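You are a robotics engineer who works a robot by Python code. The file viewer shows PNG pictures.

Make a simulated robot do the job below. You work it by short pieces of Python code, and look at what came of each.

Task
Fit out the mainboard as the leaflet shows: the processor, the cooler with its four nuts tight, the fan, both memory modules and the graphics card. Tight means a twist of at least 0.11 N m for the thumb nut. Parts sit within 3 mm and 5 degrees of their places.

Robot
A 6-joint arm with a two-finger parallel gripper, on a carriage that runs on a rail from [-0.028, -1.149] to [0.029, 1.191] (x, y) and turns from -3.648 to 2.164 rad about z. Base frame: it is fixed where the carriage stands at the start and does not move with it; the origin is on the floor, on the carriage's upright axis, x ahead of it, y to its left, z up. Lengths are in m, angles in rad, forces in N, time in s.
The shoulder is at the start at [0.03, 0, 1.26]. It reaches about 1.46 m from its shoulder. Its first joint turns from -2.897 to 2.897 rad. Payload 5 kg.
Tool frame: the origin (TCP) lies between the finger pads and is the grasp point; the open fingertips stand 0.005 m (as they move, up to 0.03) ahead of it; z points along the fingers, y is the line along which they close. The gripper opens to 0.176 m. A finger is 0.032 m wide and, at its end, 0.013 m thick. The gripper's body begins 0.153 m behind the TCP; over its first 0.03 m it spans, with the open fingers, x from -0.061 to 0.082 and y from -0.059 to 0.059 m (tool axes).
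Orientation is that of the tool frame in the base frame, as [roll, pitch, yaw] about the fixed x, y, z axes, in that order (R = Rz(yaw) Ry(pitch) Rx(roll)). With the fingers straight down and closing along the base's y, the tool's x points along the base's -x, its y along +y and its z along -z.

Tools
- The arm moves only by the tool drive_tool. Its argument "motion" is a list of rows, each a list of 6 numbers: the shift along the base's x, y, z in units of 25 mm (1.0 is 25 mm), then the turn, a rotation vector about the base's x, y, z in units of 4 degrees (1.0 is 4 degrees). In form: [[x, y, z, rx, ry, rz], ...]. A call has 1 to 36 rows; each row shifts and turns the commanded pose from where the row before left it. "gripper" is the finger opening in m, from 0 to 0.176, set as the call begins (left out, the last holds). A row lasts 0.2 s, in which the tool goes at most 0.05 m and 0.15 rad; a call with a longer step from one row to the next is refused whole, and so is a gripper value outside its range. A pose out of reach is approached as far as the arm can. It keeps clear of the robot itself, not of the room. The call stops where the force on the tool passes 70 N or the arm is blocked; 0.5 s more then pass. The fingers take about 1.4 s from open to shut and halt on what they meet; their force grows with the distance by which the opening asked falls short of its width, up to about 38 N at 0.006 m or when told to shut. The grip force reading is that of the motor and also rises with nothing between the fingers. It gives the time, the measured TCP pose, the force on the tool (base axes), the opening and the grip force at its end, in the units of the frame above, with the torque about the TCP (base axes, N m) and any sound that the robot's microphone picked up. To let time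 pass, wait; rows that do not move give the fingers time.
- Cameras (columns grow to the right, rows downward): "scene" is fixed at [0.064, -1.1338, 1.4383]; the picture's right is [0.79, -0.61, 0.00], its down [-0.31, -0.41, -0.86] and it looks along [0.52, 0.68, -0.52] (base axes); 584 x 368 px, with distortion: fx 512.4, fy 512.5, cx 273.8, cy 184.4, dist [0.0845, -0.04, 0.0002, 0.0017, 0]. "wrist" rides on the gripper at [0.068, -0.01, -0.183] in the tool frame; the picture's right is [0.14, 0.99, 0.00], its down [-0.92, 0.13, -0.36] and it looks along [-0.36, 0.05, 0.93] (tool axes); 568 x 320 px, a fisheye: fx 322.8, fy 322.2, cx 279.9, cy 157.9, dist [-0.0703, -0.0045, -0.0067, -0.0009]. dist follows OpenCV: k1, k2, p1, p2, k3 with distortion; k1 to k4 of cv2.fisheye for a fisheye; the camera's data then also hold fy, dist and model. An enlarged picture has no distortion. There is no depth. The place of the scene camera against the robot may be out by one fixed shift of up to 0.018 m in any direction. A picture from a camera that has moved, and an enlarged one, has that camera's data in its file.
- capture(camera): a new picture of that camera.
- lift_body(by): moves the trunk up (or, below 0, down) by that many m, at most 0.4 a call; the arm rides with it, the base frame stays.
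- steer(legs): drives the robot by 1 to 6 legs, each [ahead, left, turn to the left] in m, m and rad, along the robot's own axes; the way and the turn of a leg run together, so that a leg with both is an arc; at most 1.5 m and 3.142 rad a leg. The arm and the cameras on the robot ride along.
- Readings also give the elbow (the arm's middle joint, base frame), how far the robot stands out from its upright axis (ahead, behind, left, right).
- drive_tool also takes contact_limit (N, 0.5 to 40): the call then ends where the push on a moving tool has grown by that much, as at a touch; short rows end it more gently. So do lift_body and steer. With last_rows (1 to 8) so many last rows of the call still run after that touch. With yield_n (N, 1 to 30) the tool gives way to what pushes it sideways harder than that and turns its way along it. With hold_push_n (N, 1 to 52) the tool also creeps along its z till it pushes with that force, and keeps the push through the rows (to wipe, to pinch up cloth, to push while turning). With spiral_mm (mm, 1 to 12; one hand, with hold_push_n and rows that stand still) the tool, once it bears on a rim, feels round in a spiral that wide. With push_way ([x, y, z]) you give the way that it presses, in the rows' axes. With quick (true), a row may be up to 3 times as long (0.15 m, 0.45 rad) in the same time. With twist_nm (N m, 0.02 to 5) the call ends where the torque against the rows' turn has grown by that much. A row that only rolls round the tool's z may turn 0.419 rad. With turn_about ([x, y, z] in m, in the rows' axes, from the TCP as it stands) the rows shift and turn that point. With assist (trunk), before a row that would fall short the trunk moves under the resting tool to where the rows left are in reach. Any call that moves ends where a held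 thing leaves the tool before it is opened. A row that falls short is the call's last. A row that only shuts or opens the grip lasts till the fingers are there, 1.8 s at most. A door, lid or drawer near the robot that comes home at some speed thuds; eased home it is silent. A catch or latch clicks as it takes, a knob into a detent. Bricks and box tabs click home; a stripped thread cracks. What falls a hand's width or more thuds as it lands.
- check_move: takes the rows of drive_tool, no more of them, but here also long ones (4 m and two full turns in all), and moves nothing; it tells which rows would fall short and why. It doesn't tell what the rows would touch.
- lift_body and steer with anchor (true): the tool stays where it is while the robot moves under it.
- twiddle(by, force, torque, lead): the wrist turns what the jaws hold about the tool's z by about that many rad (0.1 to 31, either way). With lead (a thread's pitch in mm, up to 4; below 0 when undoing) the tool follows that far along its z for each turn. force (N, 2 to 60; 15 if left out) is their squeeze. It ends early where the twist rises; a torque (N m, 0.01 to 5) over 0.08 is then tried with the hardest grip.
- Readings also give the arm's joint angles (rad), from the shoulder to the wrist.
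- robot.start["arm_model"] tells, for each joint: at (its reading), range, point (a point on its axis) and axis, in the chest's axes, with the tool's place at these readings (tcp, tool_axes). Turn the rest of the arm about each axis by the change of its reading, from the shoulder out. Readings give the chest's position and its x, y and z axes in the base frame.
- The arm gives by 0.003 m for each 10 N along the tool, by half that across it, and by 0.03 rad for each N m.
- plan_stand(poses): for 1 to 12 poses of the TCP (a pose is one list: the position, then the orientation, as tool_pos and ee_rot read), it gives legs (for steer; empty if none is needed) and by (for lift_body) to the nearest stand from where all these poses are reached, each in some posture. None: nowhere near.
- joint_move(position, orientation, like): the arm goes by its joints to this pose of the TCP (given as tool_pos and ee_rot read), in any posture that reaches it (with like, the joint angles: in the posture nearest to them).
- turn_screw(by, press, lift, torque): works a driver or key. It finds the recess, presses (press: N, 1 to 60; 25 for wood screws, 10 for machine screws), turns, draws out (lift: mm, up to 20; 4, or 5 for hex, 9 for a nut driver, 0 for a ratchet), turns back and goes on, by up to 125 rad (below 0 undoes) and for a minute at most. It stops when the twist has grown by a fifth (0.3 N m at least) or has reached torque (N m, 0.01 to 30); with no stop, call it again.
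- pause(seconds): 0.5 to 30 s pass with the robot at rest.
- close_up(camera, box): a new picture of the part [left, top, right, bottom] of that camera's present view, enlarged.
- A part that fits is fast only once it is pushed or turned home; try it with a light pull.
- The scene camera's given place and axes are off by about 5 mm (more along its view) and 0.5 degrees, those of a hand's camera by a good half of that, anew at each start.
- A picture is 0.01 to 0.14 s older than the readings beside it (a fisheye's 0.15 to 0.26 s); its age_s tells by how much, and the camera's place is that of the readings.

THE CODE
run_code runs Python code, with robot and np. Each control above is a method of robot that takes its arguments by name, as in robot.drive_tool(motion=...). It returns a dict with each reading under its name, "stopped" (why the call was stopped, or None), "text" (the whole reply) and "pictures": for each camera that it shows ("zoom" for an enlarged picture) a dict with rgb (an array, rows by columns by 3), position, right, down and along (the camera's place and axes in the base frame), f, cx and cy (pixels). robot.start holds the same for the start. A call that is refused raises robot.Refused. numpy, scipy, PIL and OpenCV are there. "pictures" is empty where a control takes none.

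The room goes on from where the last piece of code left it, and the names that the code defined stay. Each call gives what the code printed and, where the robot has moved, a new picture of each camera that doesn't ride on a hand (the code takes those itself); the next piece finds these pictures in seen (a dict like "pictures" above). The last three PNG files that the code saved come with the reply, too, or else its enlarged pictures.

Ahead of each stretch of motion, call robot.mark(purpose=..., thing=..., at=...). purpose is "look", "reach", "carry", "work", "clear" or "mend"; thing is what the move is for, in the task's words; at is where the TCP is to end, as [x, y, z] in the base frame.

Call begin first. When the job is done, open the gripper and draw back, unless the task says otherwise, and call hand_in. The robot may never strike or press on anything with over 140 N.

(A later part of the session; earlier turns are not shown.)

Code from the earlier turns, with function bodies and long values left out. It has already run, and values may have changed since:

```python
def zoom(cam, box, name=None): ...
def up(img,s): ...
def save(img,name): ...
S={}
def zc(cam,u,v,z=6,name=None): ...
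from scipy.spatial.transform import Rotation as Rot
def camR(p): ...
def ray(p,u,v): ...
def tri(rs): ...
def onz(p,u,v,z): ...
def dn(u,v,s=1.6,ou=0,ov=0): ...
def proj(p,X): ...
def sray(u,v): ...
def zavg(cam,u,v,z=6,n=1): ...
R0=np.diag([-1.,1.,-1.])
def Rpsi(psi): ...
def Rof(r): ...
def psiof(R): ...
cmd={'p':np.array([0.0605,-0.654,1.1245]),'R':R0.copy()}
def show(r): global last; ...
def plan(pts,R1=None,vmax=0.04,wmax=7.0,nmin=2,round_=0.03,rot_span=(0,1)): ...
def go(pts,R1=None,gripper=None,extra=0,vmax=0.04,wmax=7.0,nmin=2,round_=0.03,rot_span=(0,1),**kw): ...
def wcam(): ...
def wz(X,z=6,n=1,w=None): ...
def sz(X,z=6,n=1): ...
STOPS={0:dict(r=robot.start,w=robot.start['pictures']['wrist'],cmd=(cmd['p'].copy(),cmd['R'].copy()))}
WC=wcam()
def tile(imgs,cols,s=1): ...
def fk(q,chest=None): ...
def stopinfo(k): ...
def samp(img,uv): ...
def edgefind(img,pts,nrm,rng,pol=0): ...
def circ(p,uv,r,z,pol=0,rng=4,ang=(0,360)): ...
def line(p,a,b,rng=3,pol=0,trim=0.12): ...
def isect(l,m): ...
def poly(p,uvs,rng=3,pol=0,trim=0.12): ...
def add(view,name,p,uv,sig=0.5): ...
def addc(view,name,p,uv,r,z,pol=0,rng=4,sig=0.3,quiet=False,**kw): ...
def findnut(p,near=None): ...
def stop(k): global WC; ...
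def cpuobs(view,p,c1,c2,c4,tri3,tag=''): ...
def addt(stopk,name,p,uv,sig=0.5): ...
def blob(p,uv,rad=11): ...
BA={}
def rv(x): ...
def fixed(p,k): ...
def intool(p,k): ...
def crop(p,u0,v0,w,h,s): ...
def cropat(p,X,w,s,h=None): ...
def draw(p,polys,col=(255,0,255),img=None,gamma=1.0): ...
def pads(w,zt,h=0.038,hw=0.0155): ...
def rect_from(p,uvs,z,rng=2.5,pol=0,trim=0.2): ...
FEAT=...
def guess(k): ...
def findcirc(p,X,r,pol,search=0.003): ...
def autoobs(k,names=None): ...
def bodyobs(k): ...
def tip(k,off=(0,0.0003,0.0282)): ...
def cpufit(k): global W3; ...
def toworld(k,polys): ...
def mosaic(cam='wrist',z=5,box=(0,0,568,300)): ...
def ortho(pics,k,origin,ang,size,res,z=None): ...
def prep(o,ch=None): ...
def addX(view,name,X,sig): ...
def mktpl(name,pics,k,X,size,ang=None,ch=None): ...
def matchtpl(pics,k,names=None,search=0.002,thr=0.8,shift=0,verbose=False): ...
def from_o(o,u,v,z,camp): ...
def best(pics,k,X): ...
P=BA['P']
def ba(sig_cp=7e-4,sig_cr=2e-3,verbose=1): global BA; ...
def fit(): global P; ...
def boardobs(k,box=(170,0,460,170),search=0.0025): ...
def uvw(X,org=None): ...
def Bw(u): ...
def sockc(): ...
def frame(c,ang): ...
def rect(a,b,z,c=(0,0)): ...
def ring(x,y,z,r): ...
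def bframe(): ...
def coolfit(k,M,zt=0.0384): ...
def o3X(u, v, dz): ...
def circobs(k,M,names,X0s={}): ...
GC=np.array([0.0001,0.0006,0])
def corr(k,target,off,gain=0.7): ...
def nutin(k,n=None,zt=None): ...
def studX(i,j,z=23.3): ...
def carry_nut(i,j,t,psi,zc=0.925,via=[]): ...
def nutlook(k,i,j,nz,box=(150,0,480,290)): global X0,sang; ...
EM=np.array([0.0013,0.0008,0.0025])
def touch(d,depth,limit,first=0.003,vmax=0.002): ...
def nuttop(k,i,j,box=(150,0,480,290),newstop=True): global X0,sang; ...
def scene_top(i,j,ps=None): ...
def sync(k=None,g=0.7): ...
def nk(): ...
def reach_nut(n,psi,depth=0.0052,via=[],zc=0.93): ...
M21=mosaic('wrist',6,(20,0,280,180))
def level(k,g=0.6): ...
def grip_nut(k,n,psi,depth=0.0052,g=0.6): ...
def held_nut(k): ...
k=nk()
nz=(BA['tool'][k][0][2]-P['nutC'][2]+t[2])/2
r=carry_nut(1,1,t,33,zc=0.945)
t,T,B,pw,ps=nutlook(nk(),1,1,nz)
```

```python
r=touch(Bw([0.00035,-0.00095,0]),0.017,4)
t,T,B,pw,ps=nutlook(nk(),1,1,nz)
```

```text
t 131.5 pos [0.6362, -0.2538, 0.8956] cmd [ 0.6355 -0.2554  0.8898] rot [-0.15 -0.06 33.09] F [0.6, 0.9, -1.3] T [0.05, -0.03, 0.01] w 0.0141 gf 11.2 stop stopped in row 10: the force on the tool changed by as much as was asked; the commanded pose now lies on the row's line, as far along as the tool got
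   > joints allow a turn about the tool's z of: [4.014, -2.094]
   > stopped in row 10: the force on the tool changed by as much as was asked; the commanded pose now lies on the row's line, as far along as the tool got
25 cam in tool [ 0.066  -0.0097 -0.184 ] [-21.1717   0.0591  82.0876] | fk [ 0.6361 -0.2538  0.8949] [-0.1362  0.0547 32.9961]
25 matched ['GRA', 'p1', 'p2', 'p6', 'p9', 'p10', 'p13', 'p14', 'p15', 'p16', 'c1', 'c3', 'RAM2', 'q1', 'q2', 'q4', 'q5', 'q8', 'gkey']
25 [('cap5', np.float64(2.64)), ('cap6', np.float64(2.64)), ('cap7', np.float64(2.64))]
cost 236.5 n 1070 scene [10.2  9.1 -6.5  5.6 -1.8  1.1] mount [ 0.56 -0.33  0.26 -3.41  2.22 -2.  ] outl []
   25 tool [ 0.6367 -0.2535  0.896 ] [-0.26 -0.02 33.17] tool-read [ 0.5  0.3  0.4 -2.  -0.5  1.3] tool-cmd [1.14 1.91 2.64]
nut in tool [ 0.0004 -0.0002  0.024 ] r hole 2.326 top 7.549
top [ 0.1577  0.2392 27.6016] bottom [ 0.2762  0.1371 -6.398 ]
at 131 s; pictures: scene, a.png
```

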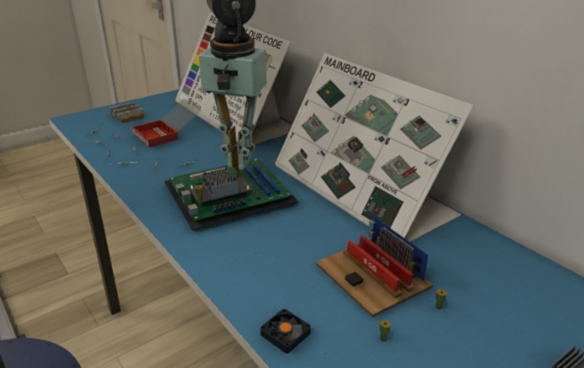

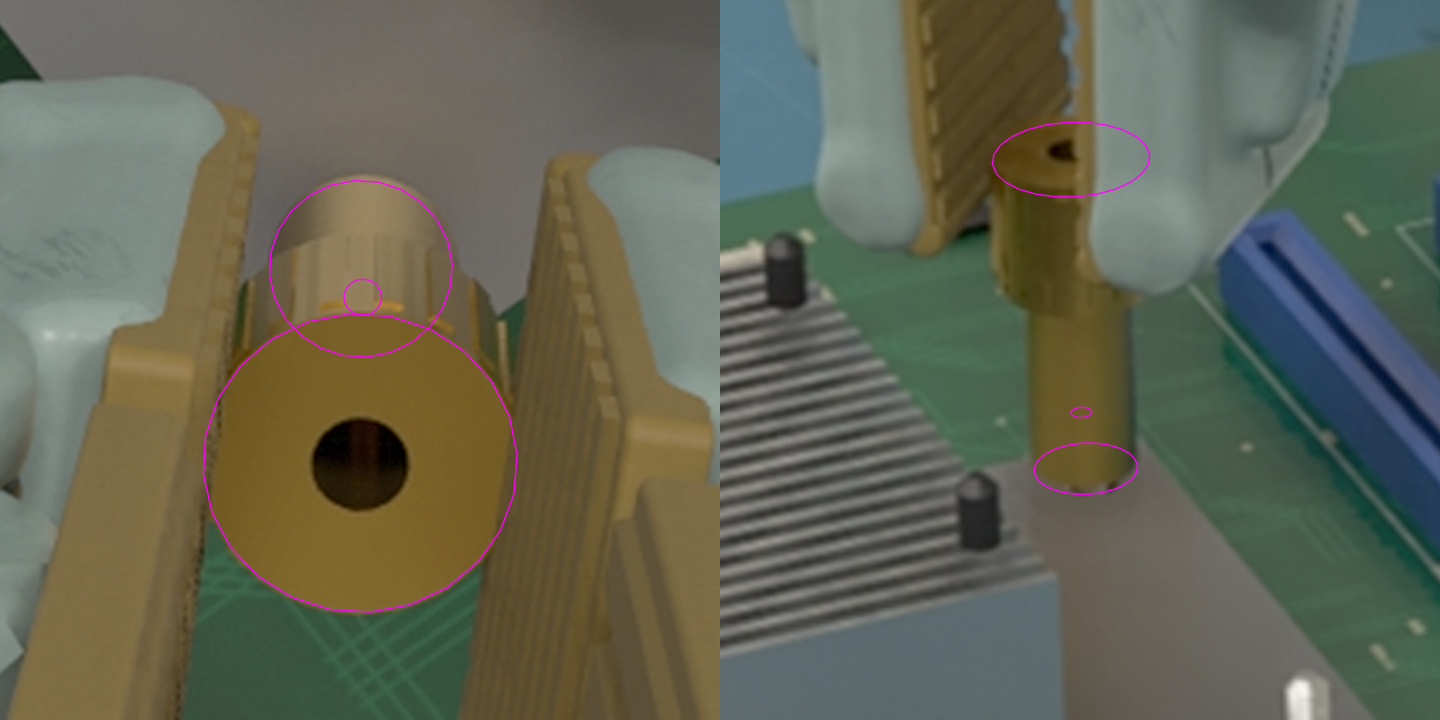

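```python
robot.mark(purpose='work',thing='thumb nut',at=(cmd['p']).tolist())
r=robot.twiddle(by=31,force=15,torque=0.17,lead=0.02); show(r); print(r['joint angles'])
pw,ps=nuttop(nk(),1,1); scene_top(1,1,ps); sync()
```

```text
t 196.8 pos [0.6358, -0.2542, 0.8946] cmd [ 0.6355 -0.2554  0.8934] rot [   0.55   -0.06 -122.48] F [-0.2, -0.8, 0.0] T [0.02, 0.03, 0.01] w 0.0221 gf 0.0 stop the twist at the wrist rose to the torque asked for
   > mean force: [-0.21, 0.14, 0.0]
   > fingers rolled: 25.307
   > strokes: 10
   > stopped: the twist at the wrist rose to the torque asked for
[0.396, 0.812, 0.0, 2.098, -0.012, 0.225, 1.751]
26 cam in tool [ 0.0693 -0.0088 -0.1828] [-21.2952  -0.0859  81.9727] | fk [ 0.6354 -0.2538  0.8929] [   0.3891   -0.0904 -122.3363]
26 matched ['GRA', 'p1', 'p2', 'p4', 'p5', 'p6', 'p7', 'p9', 'p10', 'p11', 'p14', 'p15', 'p16', 'c2', 'c3', 'key1', 'key2', 'q4', 'gkey']
26 [('cap4', np.float64(2.68)), ('cap5', np.float64(2.68)), ('cap6', np.float64(2.67)), ('cap7', np.float64(2.66))]
cost 243.3 n 1116 scene [10.2  9.1 -6.4  5.6 -1.8  1. ] mount [ 0.56 -0.36  0.27 -3.33  2.24 -2.02] outl []
   26 tool [ 0.6354 -0.2535  0.8939] [   0.46   -0.07 -122.29] tool-read [-0.4  0.7 -0.7  0.7  1.5  3.3] tool-cmd [-0.14  1.85  0.54]
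nut top over plate (axis) 34.34 off 0.07 | by size 34.22 tips [ 0.2004 -0.1173 28.2533]
scene: top over plate 34.21 off 0.21 (score 90 r 2.11)
at 197 s; pictures: scene, a.png
```

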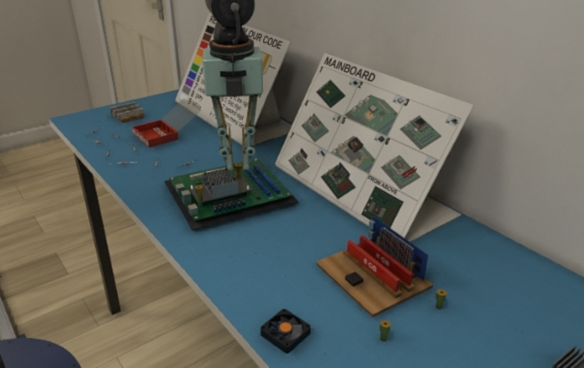

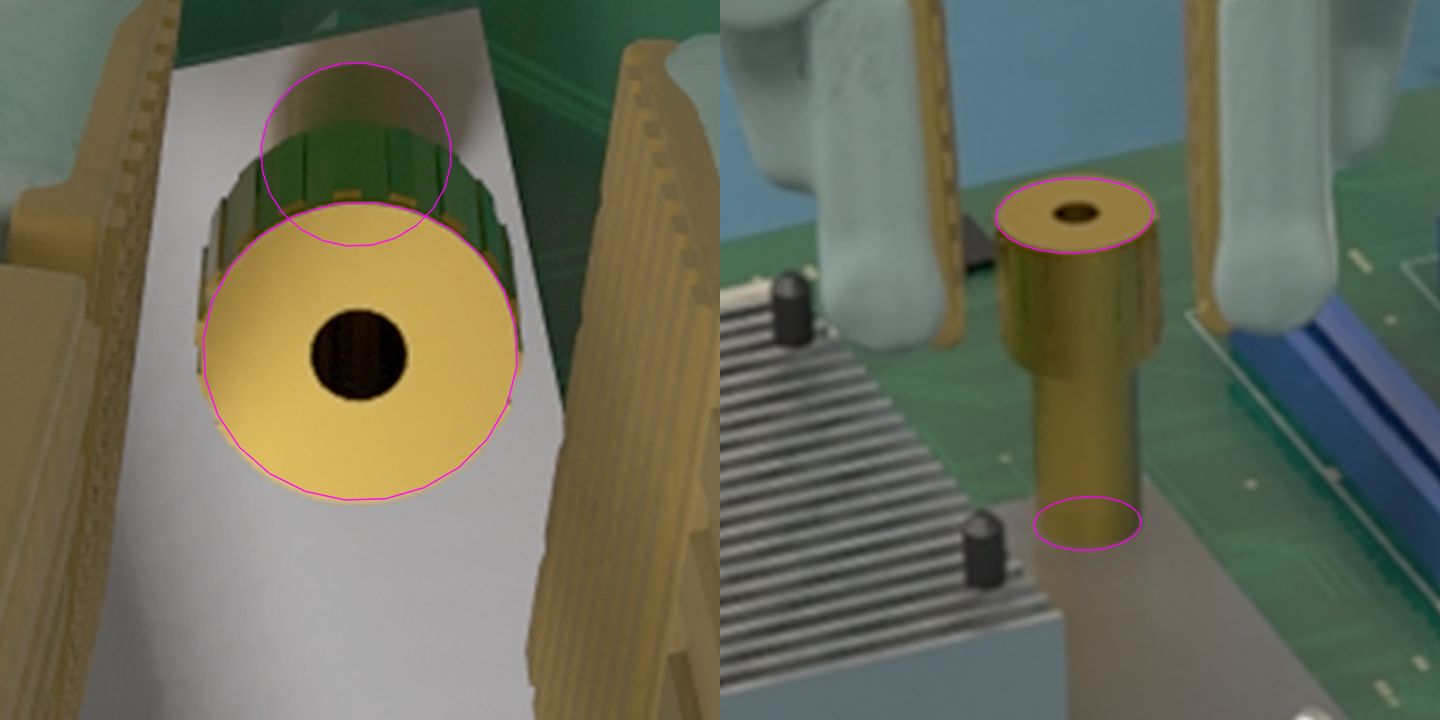

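```python
scene_top(-1,-1)
def reach_nut(n,psi,depth=0.0052,via=[],zc=0.93):
    X=P[n]; R=Rpsi(psi); tgt=X-R@(GC+[0,0,0.0295-depth])-EM
    robot.mark(purpose='reach',thing='thumb nut',at=tgt.tolist())
    r=go([np.r_[cmd['p'][:2],zc]]+via+[np.r_[tgt[:2],zc],tgt],R,gripper=0.030,vmax=0.035,round_=0.04,rot_span=(0.08,0.85))
    k=nk(); stop(k); autoobs(k); fit(); t,p=nutin(k,n); return k,t,p
k,t,p=reach_nut('nutA',0,zc=0.94)
M27=mosaic('wrist',6,(350,150,520,300))
save(tile([WC['rgb'],sz(P['nutA'])['rgb']],2,1.2),'a.png')
```

```text
scene: top over plate 34.25 off 0.01 (score 89 r 2.12)
t 202.3 pos [0.567, -0.7638, 0.8583] cmd [ 0.5637 -0.7685  0.8551] rot [0.09 0.23 0.26] F [0.4, 0.5, 0.3] T [0.0, 0.01, 0.04] w 0.0301 gf 0.0 stop None
   > joints allow a turn about the tool's z of: [3.84, -1.92]
27 cam in tool [ 0.0686 -0.0091 -0.1835] [-21.3503  -0.0537  82.1454] | fk [ 0.5663 -0.7652  0.8564] [0.1687 0.1172 0.1802]
seen ['fanC', 'fanD', 'fanO', 'nutA', 'nutD']
cost 250.0 n 1126 scene [10.5  9.4 -6.5  5.6 -1.7  1.2] mount [ 0.56 -0.38  0.26 -3.32  2.19 -2.1 ] outl []
   27 tool [ 0.5666 -0.7654  0.8586] [0.06 0.18 0.18] tool-read [-0.4 -1.6  0.3 -0.6 -0.8 -1.5] tool-cmd [2.83 3.08 3.53]
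nut in tool [ 0.0014 -0.0021  0.0253] r hole 2.318 top 7.528
at 202 s; pictures: scene, a.png
```

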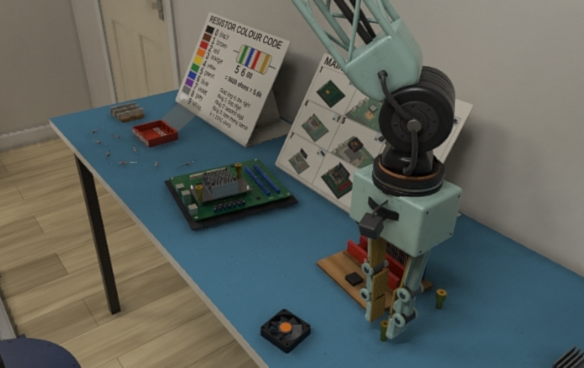

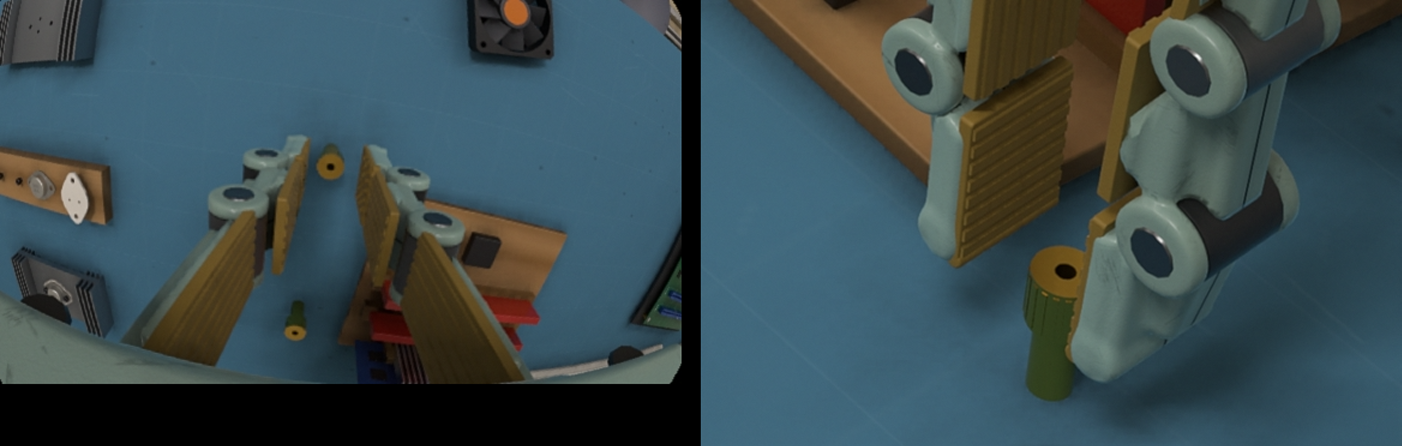

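```python
def take_nut(n,t):
    e=t-GC-[0,0,0.0245]
    if abs(e[0])>0.0007 or abs(e[1])>0.0012 or abs(e[2])>0.001: go(cmd['p']+cmd['R']@(e*0.9))
    r=robot.drive_tool(motion=[[0]*6],gripper=0.012); show(r); assert 0.013<r['width']<0.018
    FEAT.pop(n)
    k=nk(); stop(k); autoobs(k); fit(); t=held_nut(k); nz=(BA['tool'][k][0][2]-P[n][2]+t[2])/2; print(nz); t[2]=nz
    assert 0.0215<nz<0.0262 and abs(t[0]-GC[0])<0.0014
    return t,nz
t,nz=take_nut('nutA',t)
r=carry_nut(-1,1,t,33,zc=0.95)
t,T,B,pw,ps=nutlook(nk(),-1,1,nz,(100,0,480,290))
```

```text
t 202.9 pos [0.5657, -0.7687, 0.858] cmd [ 0.5625 -0.7704  0.8544] rot [0.09 0.23 0.15] F [0.2, -0.6, 0.1] T [-0.01, 0.0, 0.01] w 0.0301 gf 0.0 stop None
   > joints allow a turn about the tool's z of: [3.84, -1.92]
t 203.7 pos [0.5657, -0.7688, 0.8576] cmd [ 0.5625 -0.7704  0.8544] rot [0.09 0.23 0.26] F [0.6, -0.7, -0.3] T [-0.03, -0.01, -0.02] w 0.0143 gf 10.5 stop None
   > mean force: [0.01, 0.12, -0.16]
   > joints allow a turn about the tool's z of: [3.84, -1.92]
28 cam in tool [ 0.0681 -0.0085 -0.181 ] [-21.4041  -0.0678  82.1816] | fk [ 0.5654 -0.7689  0.856 ] [0.1218 0.0842 0.1228]
seen ['fanC', 'fanD', 'fanO', 'nutD']
cost 255.4 n 1134 scene [10.6  9.3 -6.6  5.6 -1.7  1.3] mount [ 0.57 -0.37  0.34 -3.3   2.12 -2.19] outl []
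   28 tool [ 0.5655 -0.7687  0.8572] [0.04 0.12 0.2 ] tool-read [-0.2  0.1 -0.4 -0.9 -2.  -1. ] tool-cmd [2.99 1.69 2.78]
held nut [ 0.0002 -0.0004  0.0238]
0.0238507034950053
t 209.2 pos [0.5254, -0.2333, 0.9099] cmd [ 0.5255 -0.2309  0.9068] rot [ 0.03 -0.29 32.64] F [0.1, 0.7, -1.0] T [-0.03, -0.01, -0.03] w 0.0143 gf 10.6 stop None
   > joints allow a turn about the tool's z of: [4.189, -2.094]
29 cam in tool [ 0.0675 -0.0083 -0.1833] [-21.2478  -0.0152  81.9817] | fk [ 0.5261 -0.2322  0.9089] [-0.088  -0.235  32.7868]
29 matched ['p4', 'p6', 'p13', 'p14', 'p15', 'RAM2', 'key1', 'key2', 'q4', 'q5', 'q6', 'q8', 'q9']
29 [('cap1', np.float64(2.65)), ('cap2', np.float64(2.65)), ('cap3', np.float64(2.65)), ('cap4', np.float64(2.65)), ('cap5', np.float64(2.66)), ('cap6', np.float64(2.65)), ('cap7', np.float64(2.66))]
cost 265.6 n 1174 scene [10.7  9.3 -6.7  5.7 -1.8  1.4] mount [ 0.5  -0.34  0.33 -3.27  2.2  -2.35] outl []
   29 tool [ 0.5253 -0.2323  0.9091] [-0.03 -0.21 32.9 ] tool-read [-0.1  1.  -0.8 -1.6  0.5  4.6] tool-cmd [-0.26 -1.35  2.3 ]
nut in tool [ 0.0001 -0.0003  0.0239] r hole 2.342 top 7.520
top [-1.0234 -2.169  40.7227] bottom [-0.9211 -2.0911  6.723 ]
at 209 s; pictures: scene, a.png
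```

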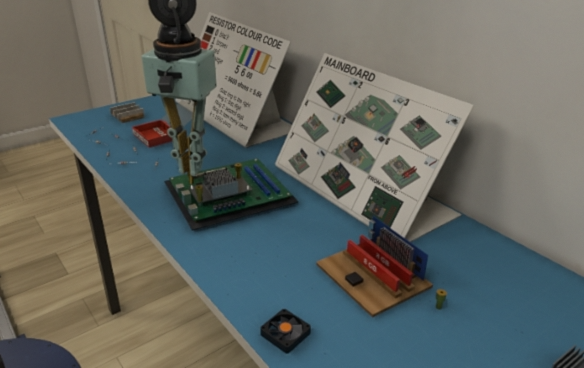

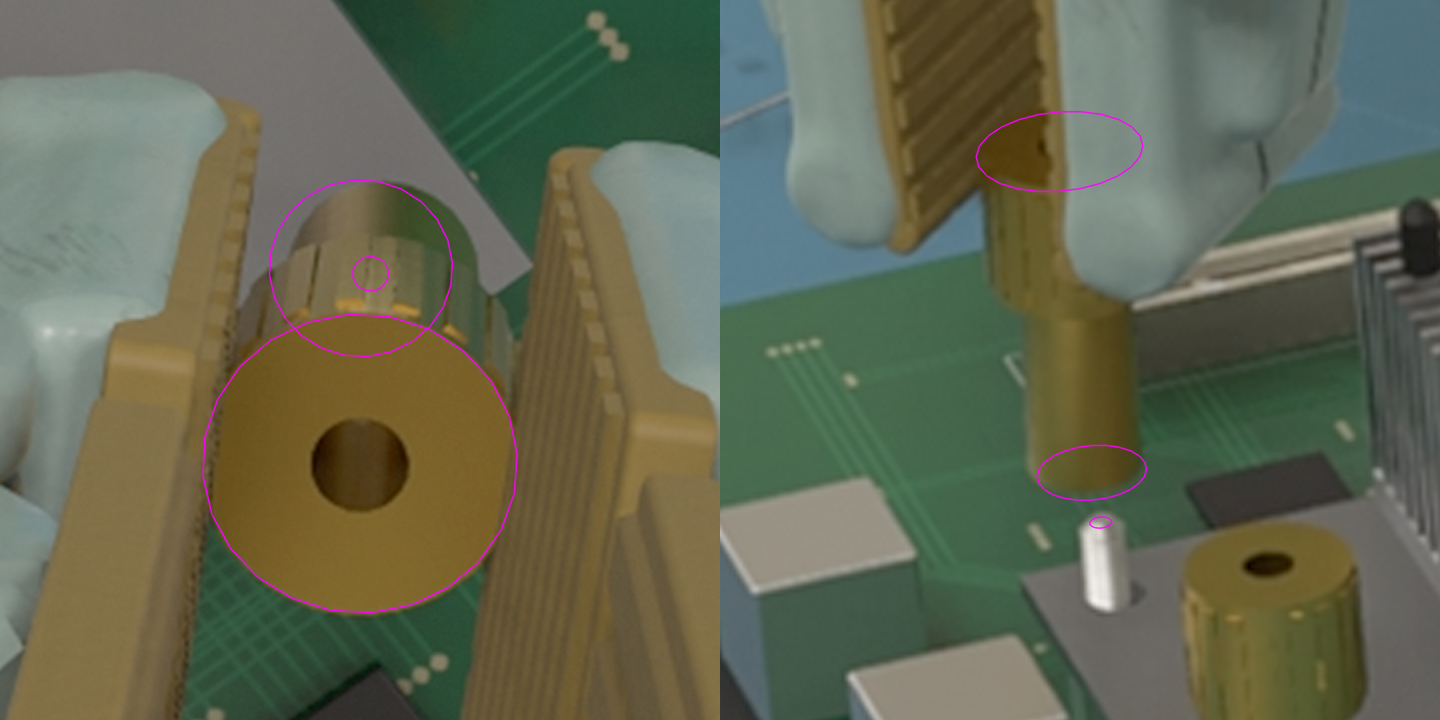

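```python
level(29,0.5)
Rn=Rpsi(33); p0=cmd['p'].copy(); d=Bw([0.0015,0.0007,0])
r=go([p0+d+[0,0,-0.003],p0+d+[0,0,-0.0165]],Rn,vmax=0.002,round_=0.002,rot_span=(0,0.3),contact_limit=4)
if r['stopped']: cmd['p'][2]=r['tool_pos'][2]-EM[2]
t,T,B,pw,ps=nutlook(nk(),-1,1,nz,(100,0,480,290))
```

```text
t 211.1 pos [0.5281, -0.2305, 0.9025] cmd [ 0.5272 -0.2306  0.8903] rot [ 0.03 -0.29 32.75] F [-0.1, 0.4, 0.1] T [0.01, -0.02, 0.02] w 0.0143 gf 11.1 stop stopped in row 7: the force on the tool changed by as much as was asked; the commanded pose now lies on the row's line, as far along as the tool got
   > joints allow a turn about the tool's z of: [4.189, -2.094]
   > stopped in row 7: the force on the tool changed by as much as was asked; the commanded pose now lies on the row's line, as far along as the tool got
30 cam in tool [ 0.0671 -0.0091 -0.1826] [-21.1352  -0.0604  81.9138] | fk [ 0.5278 -0.2305  0.9015] [-0.0315 -0.219  32.7863]
30 matched ['p4', 'p6', 'p13', 'p14', 'p15', 'key1', 'key2', 'q4', 'q5', 'q6', 'q8', 'q9']
30 [('cap1', np.float64(2.64)), ('cap2', np.float64(2.64)), ('cap3', np.float64(2.65)), ('cap4', np.float64(2.64)), ('cap5', np.float64(2.65)), ('cap6', np.float64(2.64)), ('cap7', np.float64(2.64))]
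cost 270.1 n 1212 scene [10.7  9.4 -6.7  5.7 -1.7  1.3] mount [ 0.49 -0.31  0.34 -3.17  2.21 -2.36] outl []
   30 tool [ 0.5282 -0.2303  0.9021] [-0.07 -0.27 32.89] tool-read [ 0.1  0.2 -0.4 -1.7 -0.8  2.4] tool-cmd [1.09 0.22 2.1 ]
nut in tool [ 0.0001 -0.0003  0.0239] r hole 2.321 top 7.482
top [ 1.495   0.3466 33.7592] bottom [ 1.6396  0.4293 -0.2404]
at 211 s; pictures: scene, a.png
```

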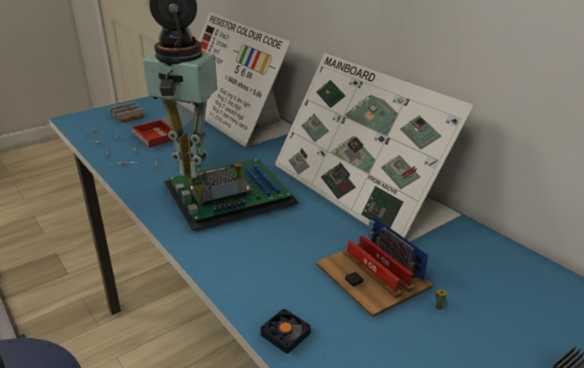

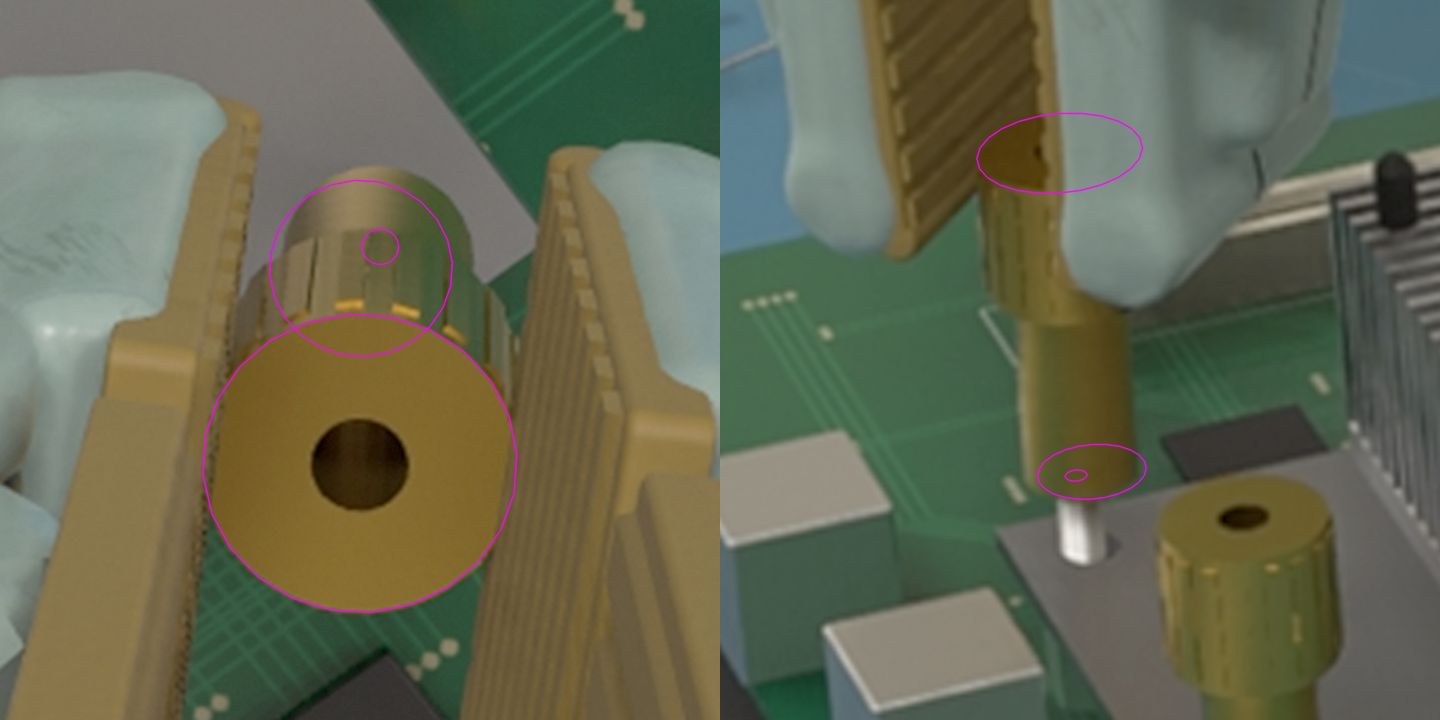

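```python
r=touch(Bw([-0.0011,-0.0006,0]),0.009,6,first=0.0012,vmax=0.0012)
t,T,B,pw,ps=nutlook(nk(),-1,1,nz,(100,0,480,290))
```

```text
t 213.4 pos [0.5261, -0.2306, 0.897] cmd [ 0.526  -0.2309  0.891 ] rot [ 0.32 -0.06 32.86] F [-2.6, -3.2, 1.3] T [-0.1, 0.08, 0.0] w 0.0143 gf 10.5 stop stopped in row 9: the force on the tool changed by as much as was asked; the commanded pose now lies on the row's line, as far along as the tool got
   > joints allow a turn about the tool's z of: [4.189, -2.094]
   > stopped in row 9: the force on the tool changed by as much as was asked; the commanded pose now lies on the row's line, as far along as the tool got
31 cam in tool [ 0.0666 -0.0088 -0.1832] [-21.3026  -0.0271  82.1457] | fk [ 0.5272 -0.2301  0.8962] [ 0.3237 -0.0344 32.8437]
31 matched ['p4', 'p6', 'p13', 'p14', 'p15', 'key1', 'key2', 'q4', 'q5', 'q6', 'q8', 'q9']
31 [('cap1', np.float64(2.64)), ('cap2', np.float64(2.64)), ('cap3', np.float64(2.65)), ('cap4', np.float64(2.65)), ('cap5', np.float64(2.65)), ('cap6', np.float64(2.65)), ('cap7', np.float64(2.65))]
cost 274.5 n 1250 scene [10.8  9.3 -6.6  5.7 -1.7  1.4] mount [ 0.45 -0.34  0.34 -3.15  2.17 -2.48] outl []
   31 tool [ 0.5275 -0.2301  0.8969] [ 0.29 -0.11 32.89] tool-read [ 1.4  0.5 -0.1  0.  -1.   0.4] tool-cmd [1.5  0.83 2.16]
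nut in tool [ 0.0009 -0.0003  0.0238] r hole 2.317 top 7.519
top [-0.0252  0.0201 28.5096] bottom [-0.1025  0.1862 -5.4899]
at 213 s; pictures: scene, a.png
```

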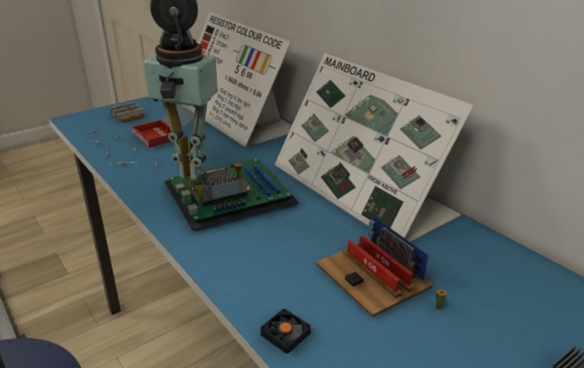

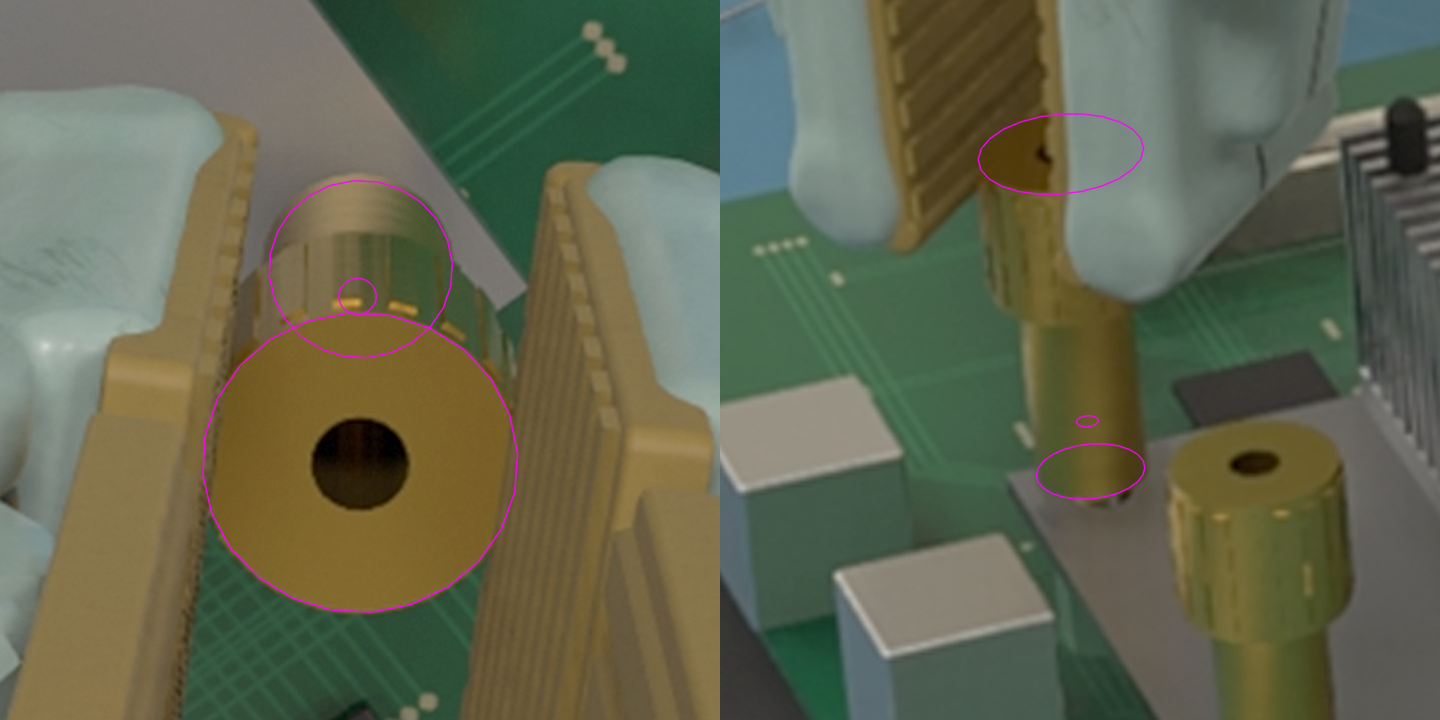

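```python
robot.mark(purpose='work',thing='thumb nut',at=(cmd['p']).tolist())
r=robot.twiddle(by=31,force=15,torque=0.17,lead=0.02); show(r); print(r['joint angles'])
pw,ps=nuttop(nk(),-1,1,(100,0,480,290)); scene_top(-1,1,ps); sync()
```

```text
t 279.7 pos [0.527, -0.2314, 0.8952] cmd [ 0.526  -0.2309  0.8947] rot [  -0.61    0.11 -137.09] F [-0.6, 0.4, 0.0] T [0.01, 0.03, 0.01] w 0.022 gf 0.1 stop the twist at the wrist rose to the torque asked for
   > mean force: [0.26, -0.52, -0.03]
   > fingers rolled: 25.482
   > strokes: 10
   > stopped: the twist at the wrist rose to the torque asked for
[0.44, 0.768, 0.0, 2.327, 0.096, 0.056, 1.857]
32 cam in tool [ 0.07   -0.0106 -0.1835] [-21.2452  -0.1103  82.0331] | fk [ 0.5263 -0.2314  0.8943] [  -0.61      0.0854 -137.0936]
32 matched ['GRA', 'p1', 'p2', 'p4', 'p6', 'p7', 'p9', 'p10', 'p11', 'p14', 'p15', 'p16', 'c1', 'c2', 'c3', 'RAM2', 'key1', 'key2', 'q1', 'q2', 'q4', 'gkey', 'c5']
32 [('cap5', np.float64(2.64)), ('cap6', np.float64(2.64)), ('cap7', np.float64(2.65))]
cost 282.6 n 1302 scene [10.8  9.3 -6.6  5.7 -1.7  1.4] mount [ 0.44 -0.36  0.34 -3.1   2.13 -2.48] outl []
   32 tool [ 0.5264 -0.2304  0.8949] [  -0.67    0.06 -137.  ] tool-read [-0.6  1.  -0.3  0.1  1.4  1.5] tool-cmd [0.41 0.53 0.23]
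nut top over plate (axis) 34.23 off 0.03 | by size 33.98 tips [ 0.1906 -0.2213 29.1086]
scene: top over plate 34.11 off 0.09 (score 81 r 2.11)
at 280 s; pictures: scene, a.png
```

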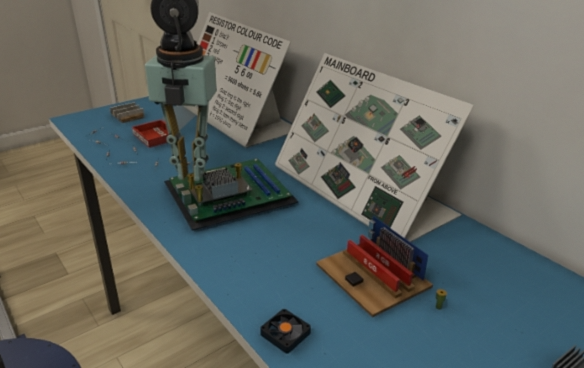

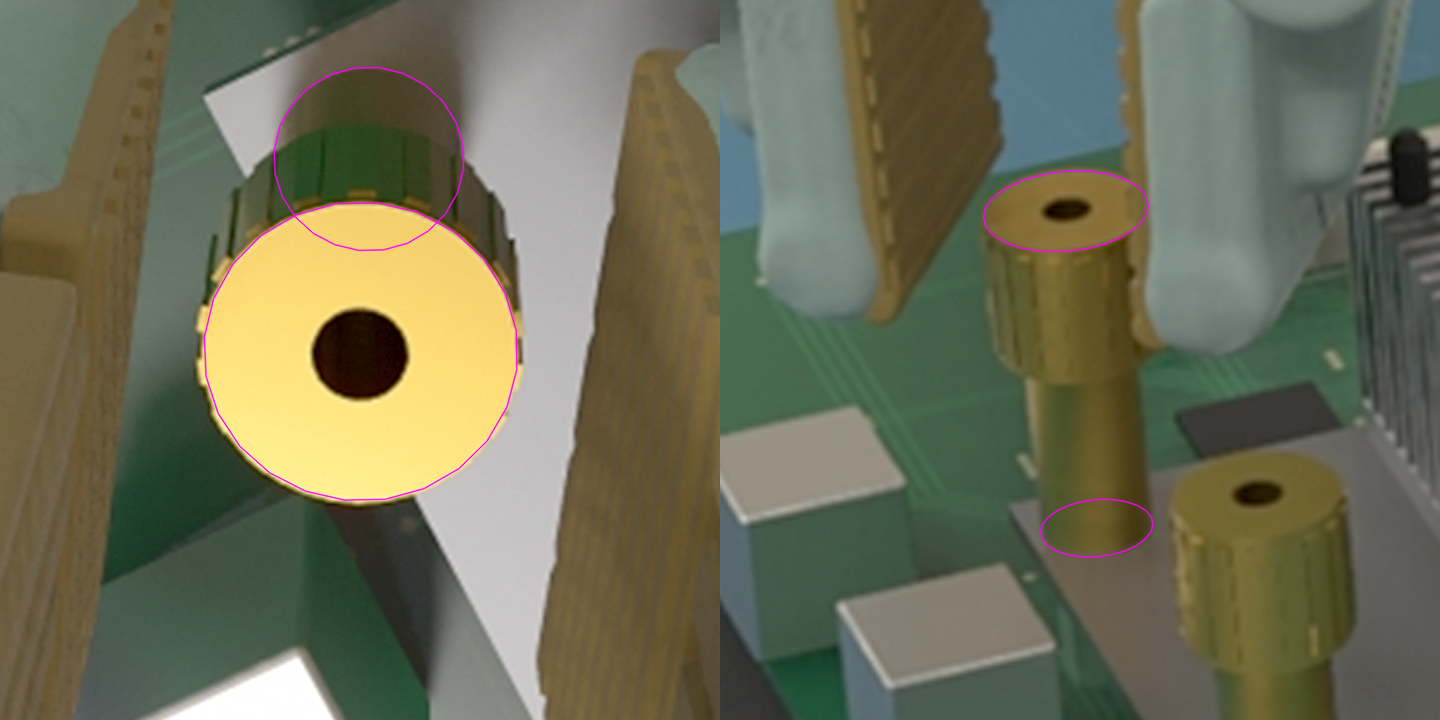

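```python
for kk in('rack1','rack2','card'): S[kk]['cam']='scene'
pr1,pr2=fixed(S['rack1'],0),fixed(S['rack2'],0)
for z in(0.875,0.885): print(onz(pr1,*dn(878,323),z))
print(P['nutD'])
o=ortho(M21,21,[0.69,-0.67,0.845],-95,(0.24,0.11),0.00016); save(draw(o,[],gamma=.8),'b.png')
k,t,p=reach_nut('nutD',33,zc=0.955)
M33=mosaic('wrist',6,(290,120,520,310))
save(tile([WC['rgb'],sz(P['nutD'])['rgb']],2,1.2),'a.png')
```

```text
[ 0.7079 -0.7285  0.875 ]
[ 0.6965 -0.7356  0.885 ]
[ 0.6929 -0.7753  0.8334]
t 287.0 pos [0.693, -0.7766, 0.8566] cmd [ 0.692  -0.7766  0.8552] rot [ 0.15  0.   32.98] F [0.5, -1.3, -0.4] T [-0.04, -0.01, 0.01] w 0.03 gf 0.0 stop None
   > joints allow a turn about the tool's z of: [4.363, -1.571]
33 cam in tool [ 0.0671 -0.0095 -0.1837] [-21.1895  -0.1818  82.0231] | fk [ 0.6935 -0.7762  0.8565] [ 0.1469  0.0187 33.0106]
seen ['fanA', 'fanC', 'fanD', 'fanO', 'nutD', 'cap3', 'cap4', 'cap5', 'cap6', 'cap7']
cost 287.6 n 1322 scene [10.8  9.2 -6.6  5.6 -1.8  1.4] mount [ 0.43 -0.37  0.32 -3.14  2.09 -2.56] outl []
   33 tool [ 0.6933 -0.7763  0.8569] [ 0.19  0.01 32.98] tool-read [ 0.3  0.3  0.3  0.5  0.5 -0. ] tool-cmd [1.28 0.31 1.71]
nut in tool [-0.0004  0.0003  0.0235] r hole 2.317 top 7.538
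at 287 s; pictures: scene, b.png, a.png
```

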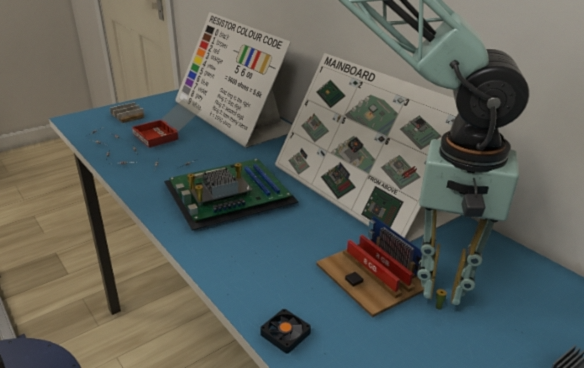

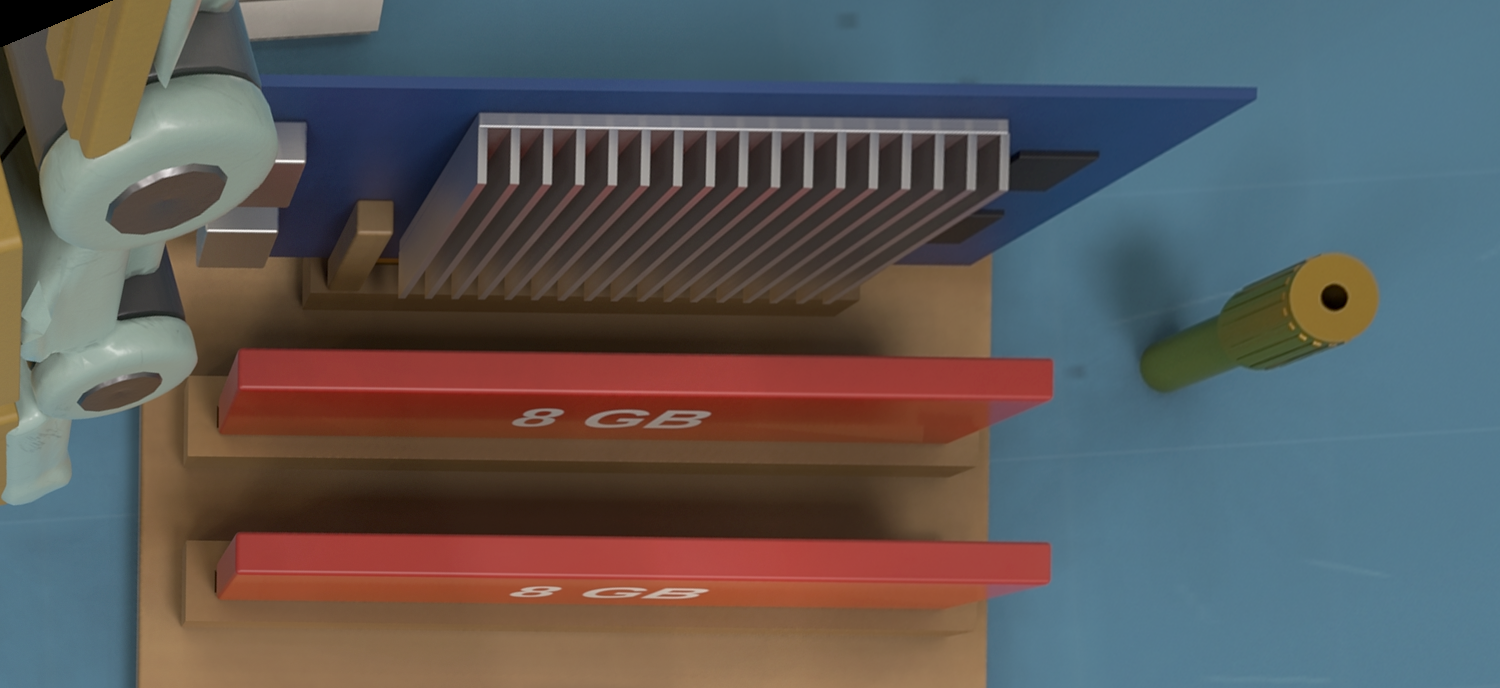

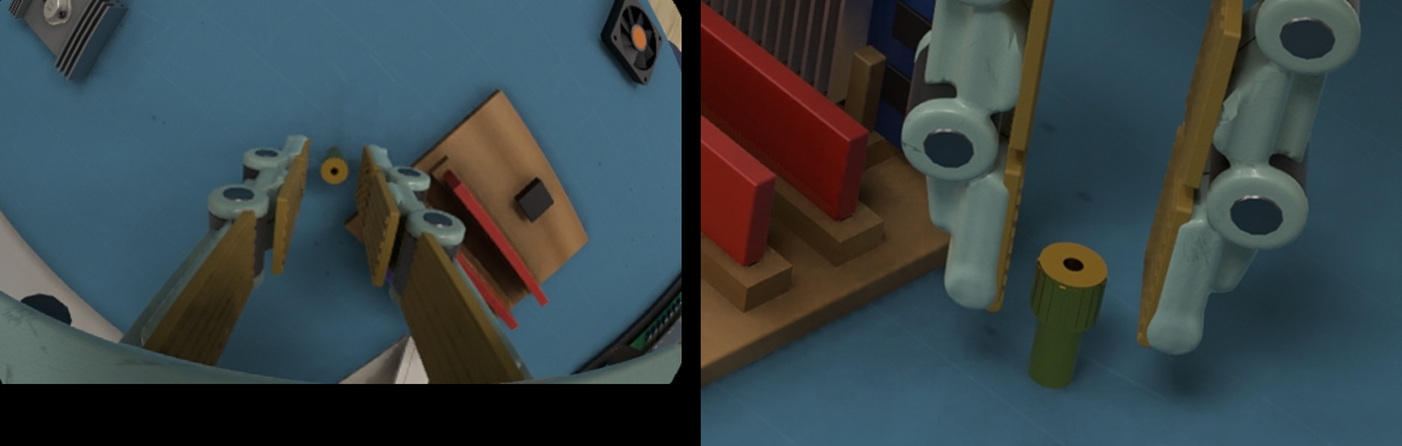

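```python
t,nz=take_nut('nutD',t)
r=carry_nut(1,-1,t,33,zc=0.965)
t,T,B,pw,ps=nutlook(nk(),1,-1,nz,(100,0,480,290))
```

```text
t 287.7 pos [0.6942, -0.7759, 0.8582] cmd [ 0.6921 -0.7762  0.8561] rot [ 0.15  0.11 32.98] F [-0.2, -0.7, 0.3] T [0.02, -0.01, 0.02] w 0.03 gf 0.1 stop None
   > joints allow a turn about the tool's z of: [4.363, -1.571]
t 288.3 pos [0.6941, -0.776, 0.8582] cmd [ 0.6921 -0.7762  0.8561] rot [ 0.03  0.11 32.98] F [0.3, -0.9, 1.2] T [0.0, 0.02, -0.02] w 0.0148 gf 14.1 stop None
   > mean force: [-0.05, 0.0, 0.09]
   > joints allow a turn about the tool's z of: [4.363, -1.571]
34 cam in tool [ 0.0678 -0.0092 -0.1833] [-21.257   -0.0076  82.0914] | fk [ 0.6949 -0.7755  0.8577] [ 0.0214  0.0932 33.0813]
seen ['fanA', 'fanC', 'fanD', 'fanO', 'cap3', 'cap4', 'cap5', 'cap6', 'cap7']
cost 289.6 n 1340 scene [10.7  9.3 -6.6  5.6 -1.8  1.3] mount [ 0.44 -0.38  0.32 -3.14  2.03 -2.45] outl []
   34 tool [ 0.6948 -0.7758  0.8582] [ 0.04  0.03 32.97] tool-read [ 0.7  0.2 -0.   0.9 -1.1 -0.2] tool-cmd [2.67 0.4  2.09]
held nut [ 0.001  -0.0003  0.0253]
0.025021358090327808
t 293.4 pos [0.6251, -0.3094, 0.9119] cmd [ 0.624 -0.309  0.908] rot [ 0.21  0.06 32.86] F [-0.1, 0.1, -0.3] T [-0.04, 0.0, -0.02] w 0.0148 gf 13.4 stop None
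   > joints allow a turn about the tool's z of: [4.014, -1.92]
35 cam in tool [ 0.0676 -0.0085 -0.1839] [-21.3158  -0.1095  82.0101] | fk [ 0.6242 -0.309   0.9109] [ 0.1784  0.1018 33.0108]
35 matched ['GRA', 'p1', 'p4', 'p6', 'p9', 'p10', 'p14', 'p15', 'p16', 'c1', 'RAM2', 'key1', 'q1', 'q2', 'q5', 'q6', 'q8', 'q9', 'gkey']
35 [('cap1', np.float64(2.63)), ('cap2', np.float64(2.63)), ('cap3', np.float64(2.63)), ('cap4', np.float64(2.63)), ('cap5', np.float64(2.63)), ('cap6', np.float64(2.63)), ('cap7', np.float64(2.63))]
cost 299.3 n 1392 scene [10.6  9.3 -6.6  5.6 -1.8  1.3] mount [ 0.46 -0.37  0.3  -3.08  2.03 -2.5 ] outl []
   35 tool [ 0.625  -0.3097  0.9126] [ 0.12  0.05 33.  ] tool-read [-0.1 -0.3  0.7 -1.1 -0.9  2.4] tool-cmd [ 0.99 -0.71  4.63]
nut in tool [ 0.0011 -0.0003  0.025 ] r hole 2.329 top 7.520
top [-0.0958 -1.6764 43.1508] bottom [-0.1689 -1.6462  9.1509]
at 293 s; pictures: scene, a.png
```

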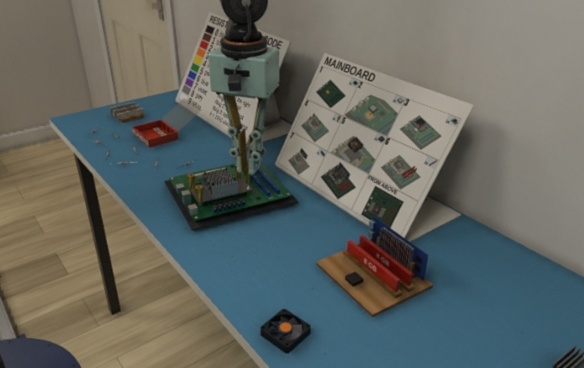

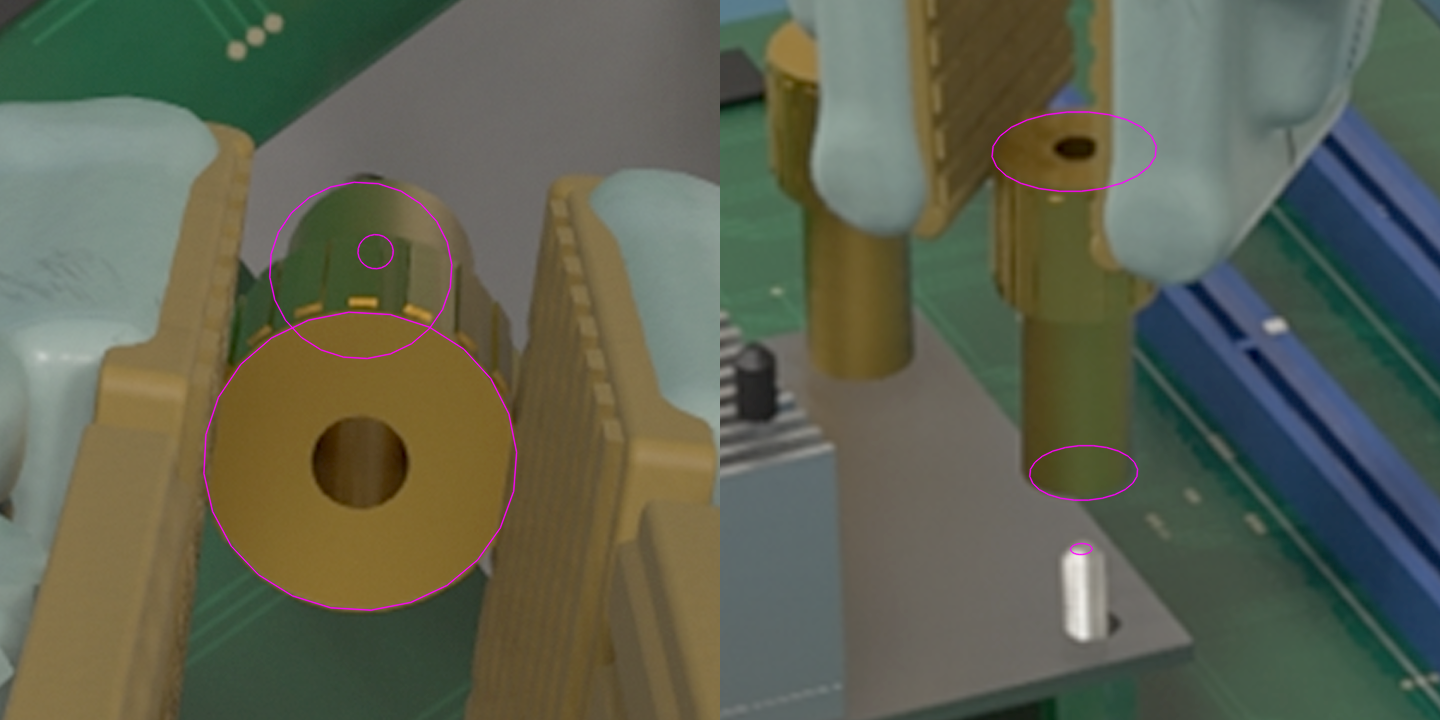

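```python
r=touch(Bw([0.0007,-0.0001,0]),0.0175,6)
t,T,B,pw,ps=nutlook(nk(),1,-1,nz,(100,0,480,290))
```

```text
t 295.6 pos [0.6249, -0.3097, 0.8975] cmd [ 0.6247 -0.3092  0.8905] rot [-0.15 -0.11 33.04] F [0.5, 0.8, 0.3] T [-0.01, -0.01, 0.06] w 0.014 gf 12.8 stop stopped in row 9: the force on the tool changed by as much as was asked; the commanded pose now lies on the row's line, as far along as the tool got
   > joints allow a turn about the tool's z of: [4.014, -1.92]
   > stopped in row 9: the force on the tool changed by as much as was asked; the commanded pose now lies on the row's line, as far along as the tool got
36 cam in tool [ 0.0658 -0.0097 -0.1839] [-21.1074   0.214   82.1149] | fk [ 0.6251 -0.3094  0.8968] [-0.0211 -0.0111 32.8961]
36 matched ['GRA', 'p1', 'p6', 'p10', 'p14', 'p15', 'p16', 'c1', 'c3', 'RAM2', 'key1', 'q1', 'q2', 'q5', 'q6', 'q8', 'q9', 'gkey']
36 [('cap1', np.float64(2.63)), ('cap2', np.float64(2.63)), ('cap3', np.float64(2.63)), ('cap4', np.float64(2.63)), ('cap5', np.float64(2.63)), ('cap6', np.float64(2.63)), ('cap7', np.float64(2.63))]
cost 313.7 n 1442 scene [10.6  9.4 -6.6  5.6 -1.8  1.2] mount [ 0.41 -0.36  0.28 -3.21  2.07 -2.41] outl []
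   36 tool [ 0.625  -0.3084  0.8979] [ 0.09  0.02 33.03] tool-read [ 0.1  1.3  0.4  2.3  4.2 -0.1] tool-cmd [0.29 0.86 2.63]
nut in tool [ 0.0005 -0.0003  0.025 ] r hole 2.315 top 7.529
top [-0.0242  0.1405 28.3541] bottom [-0.0693  0.1719 -5.6459]
at 296 s; pictures: scene, a.png
```

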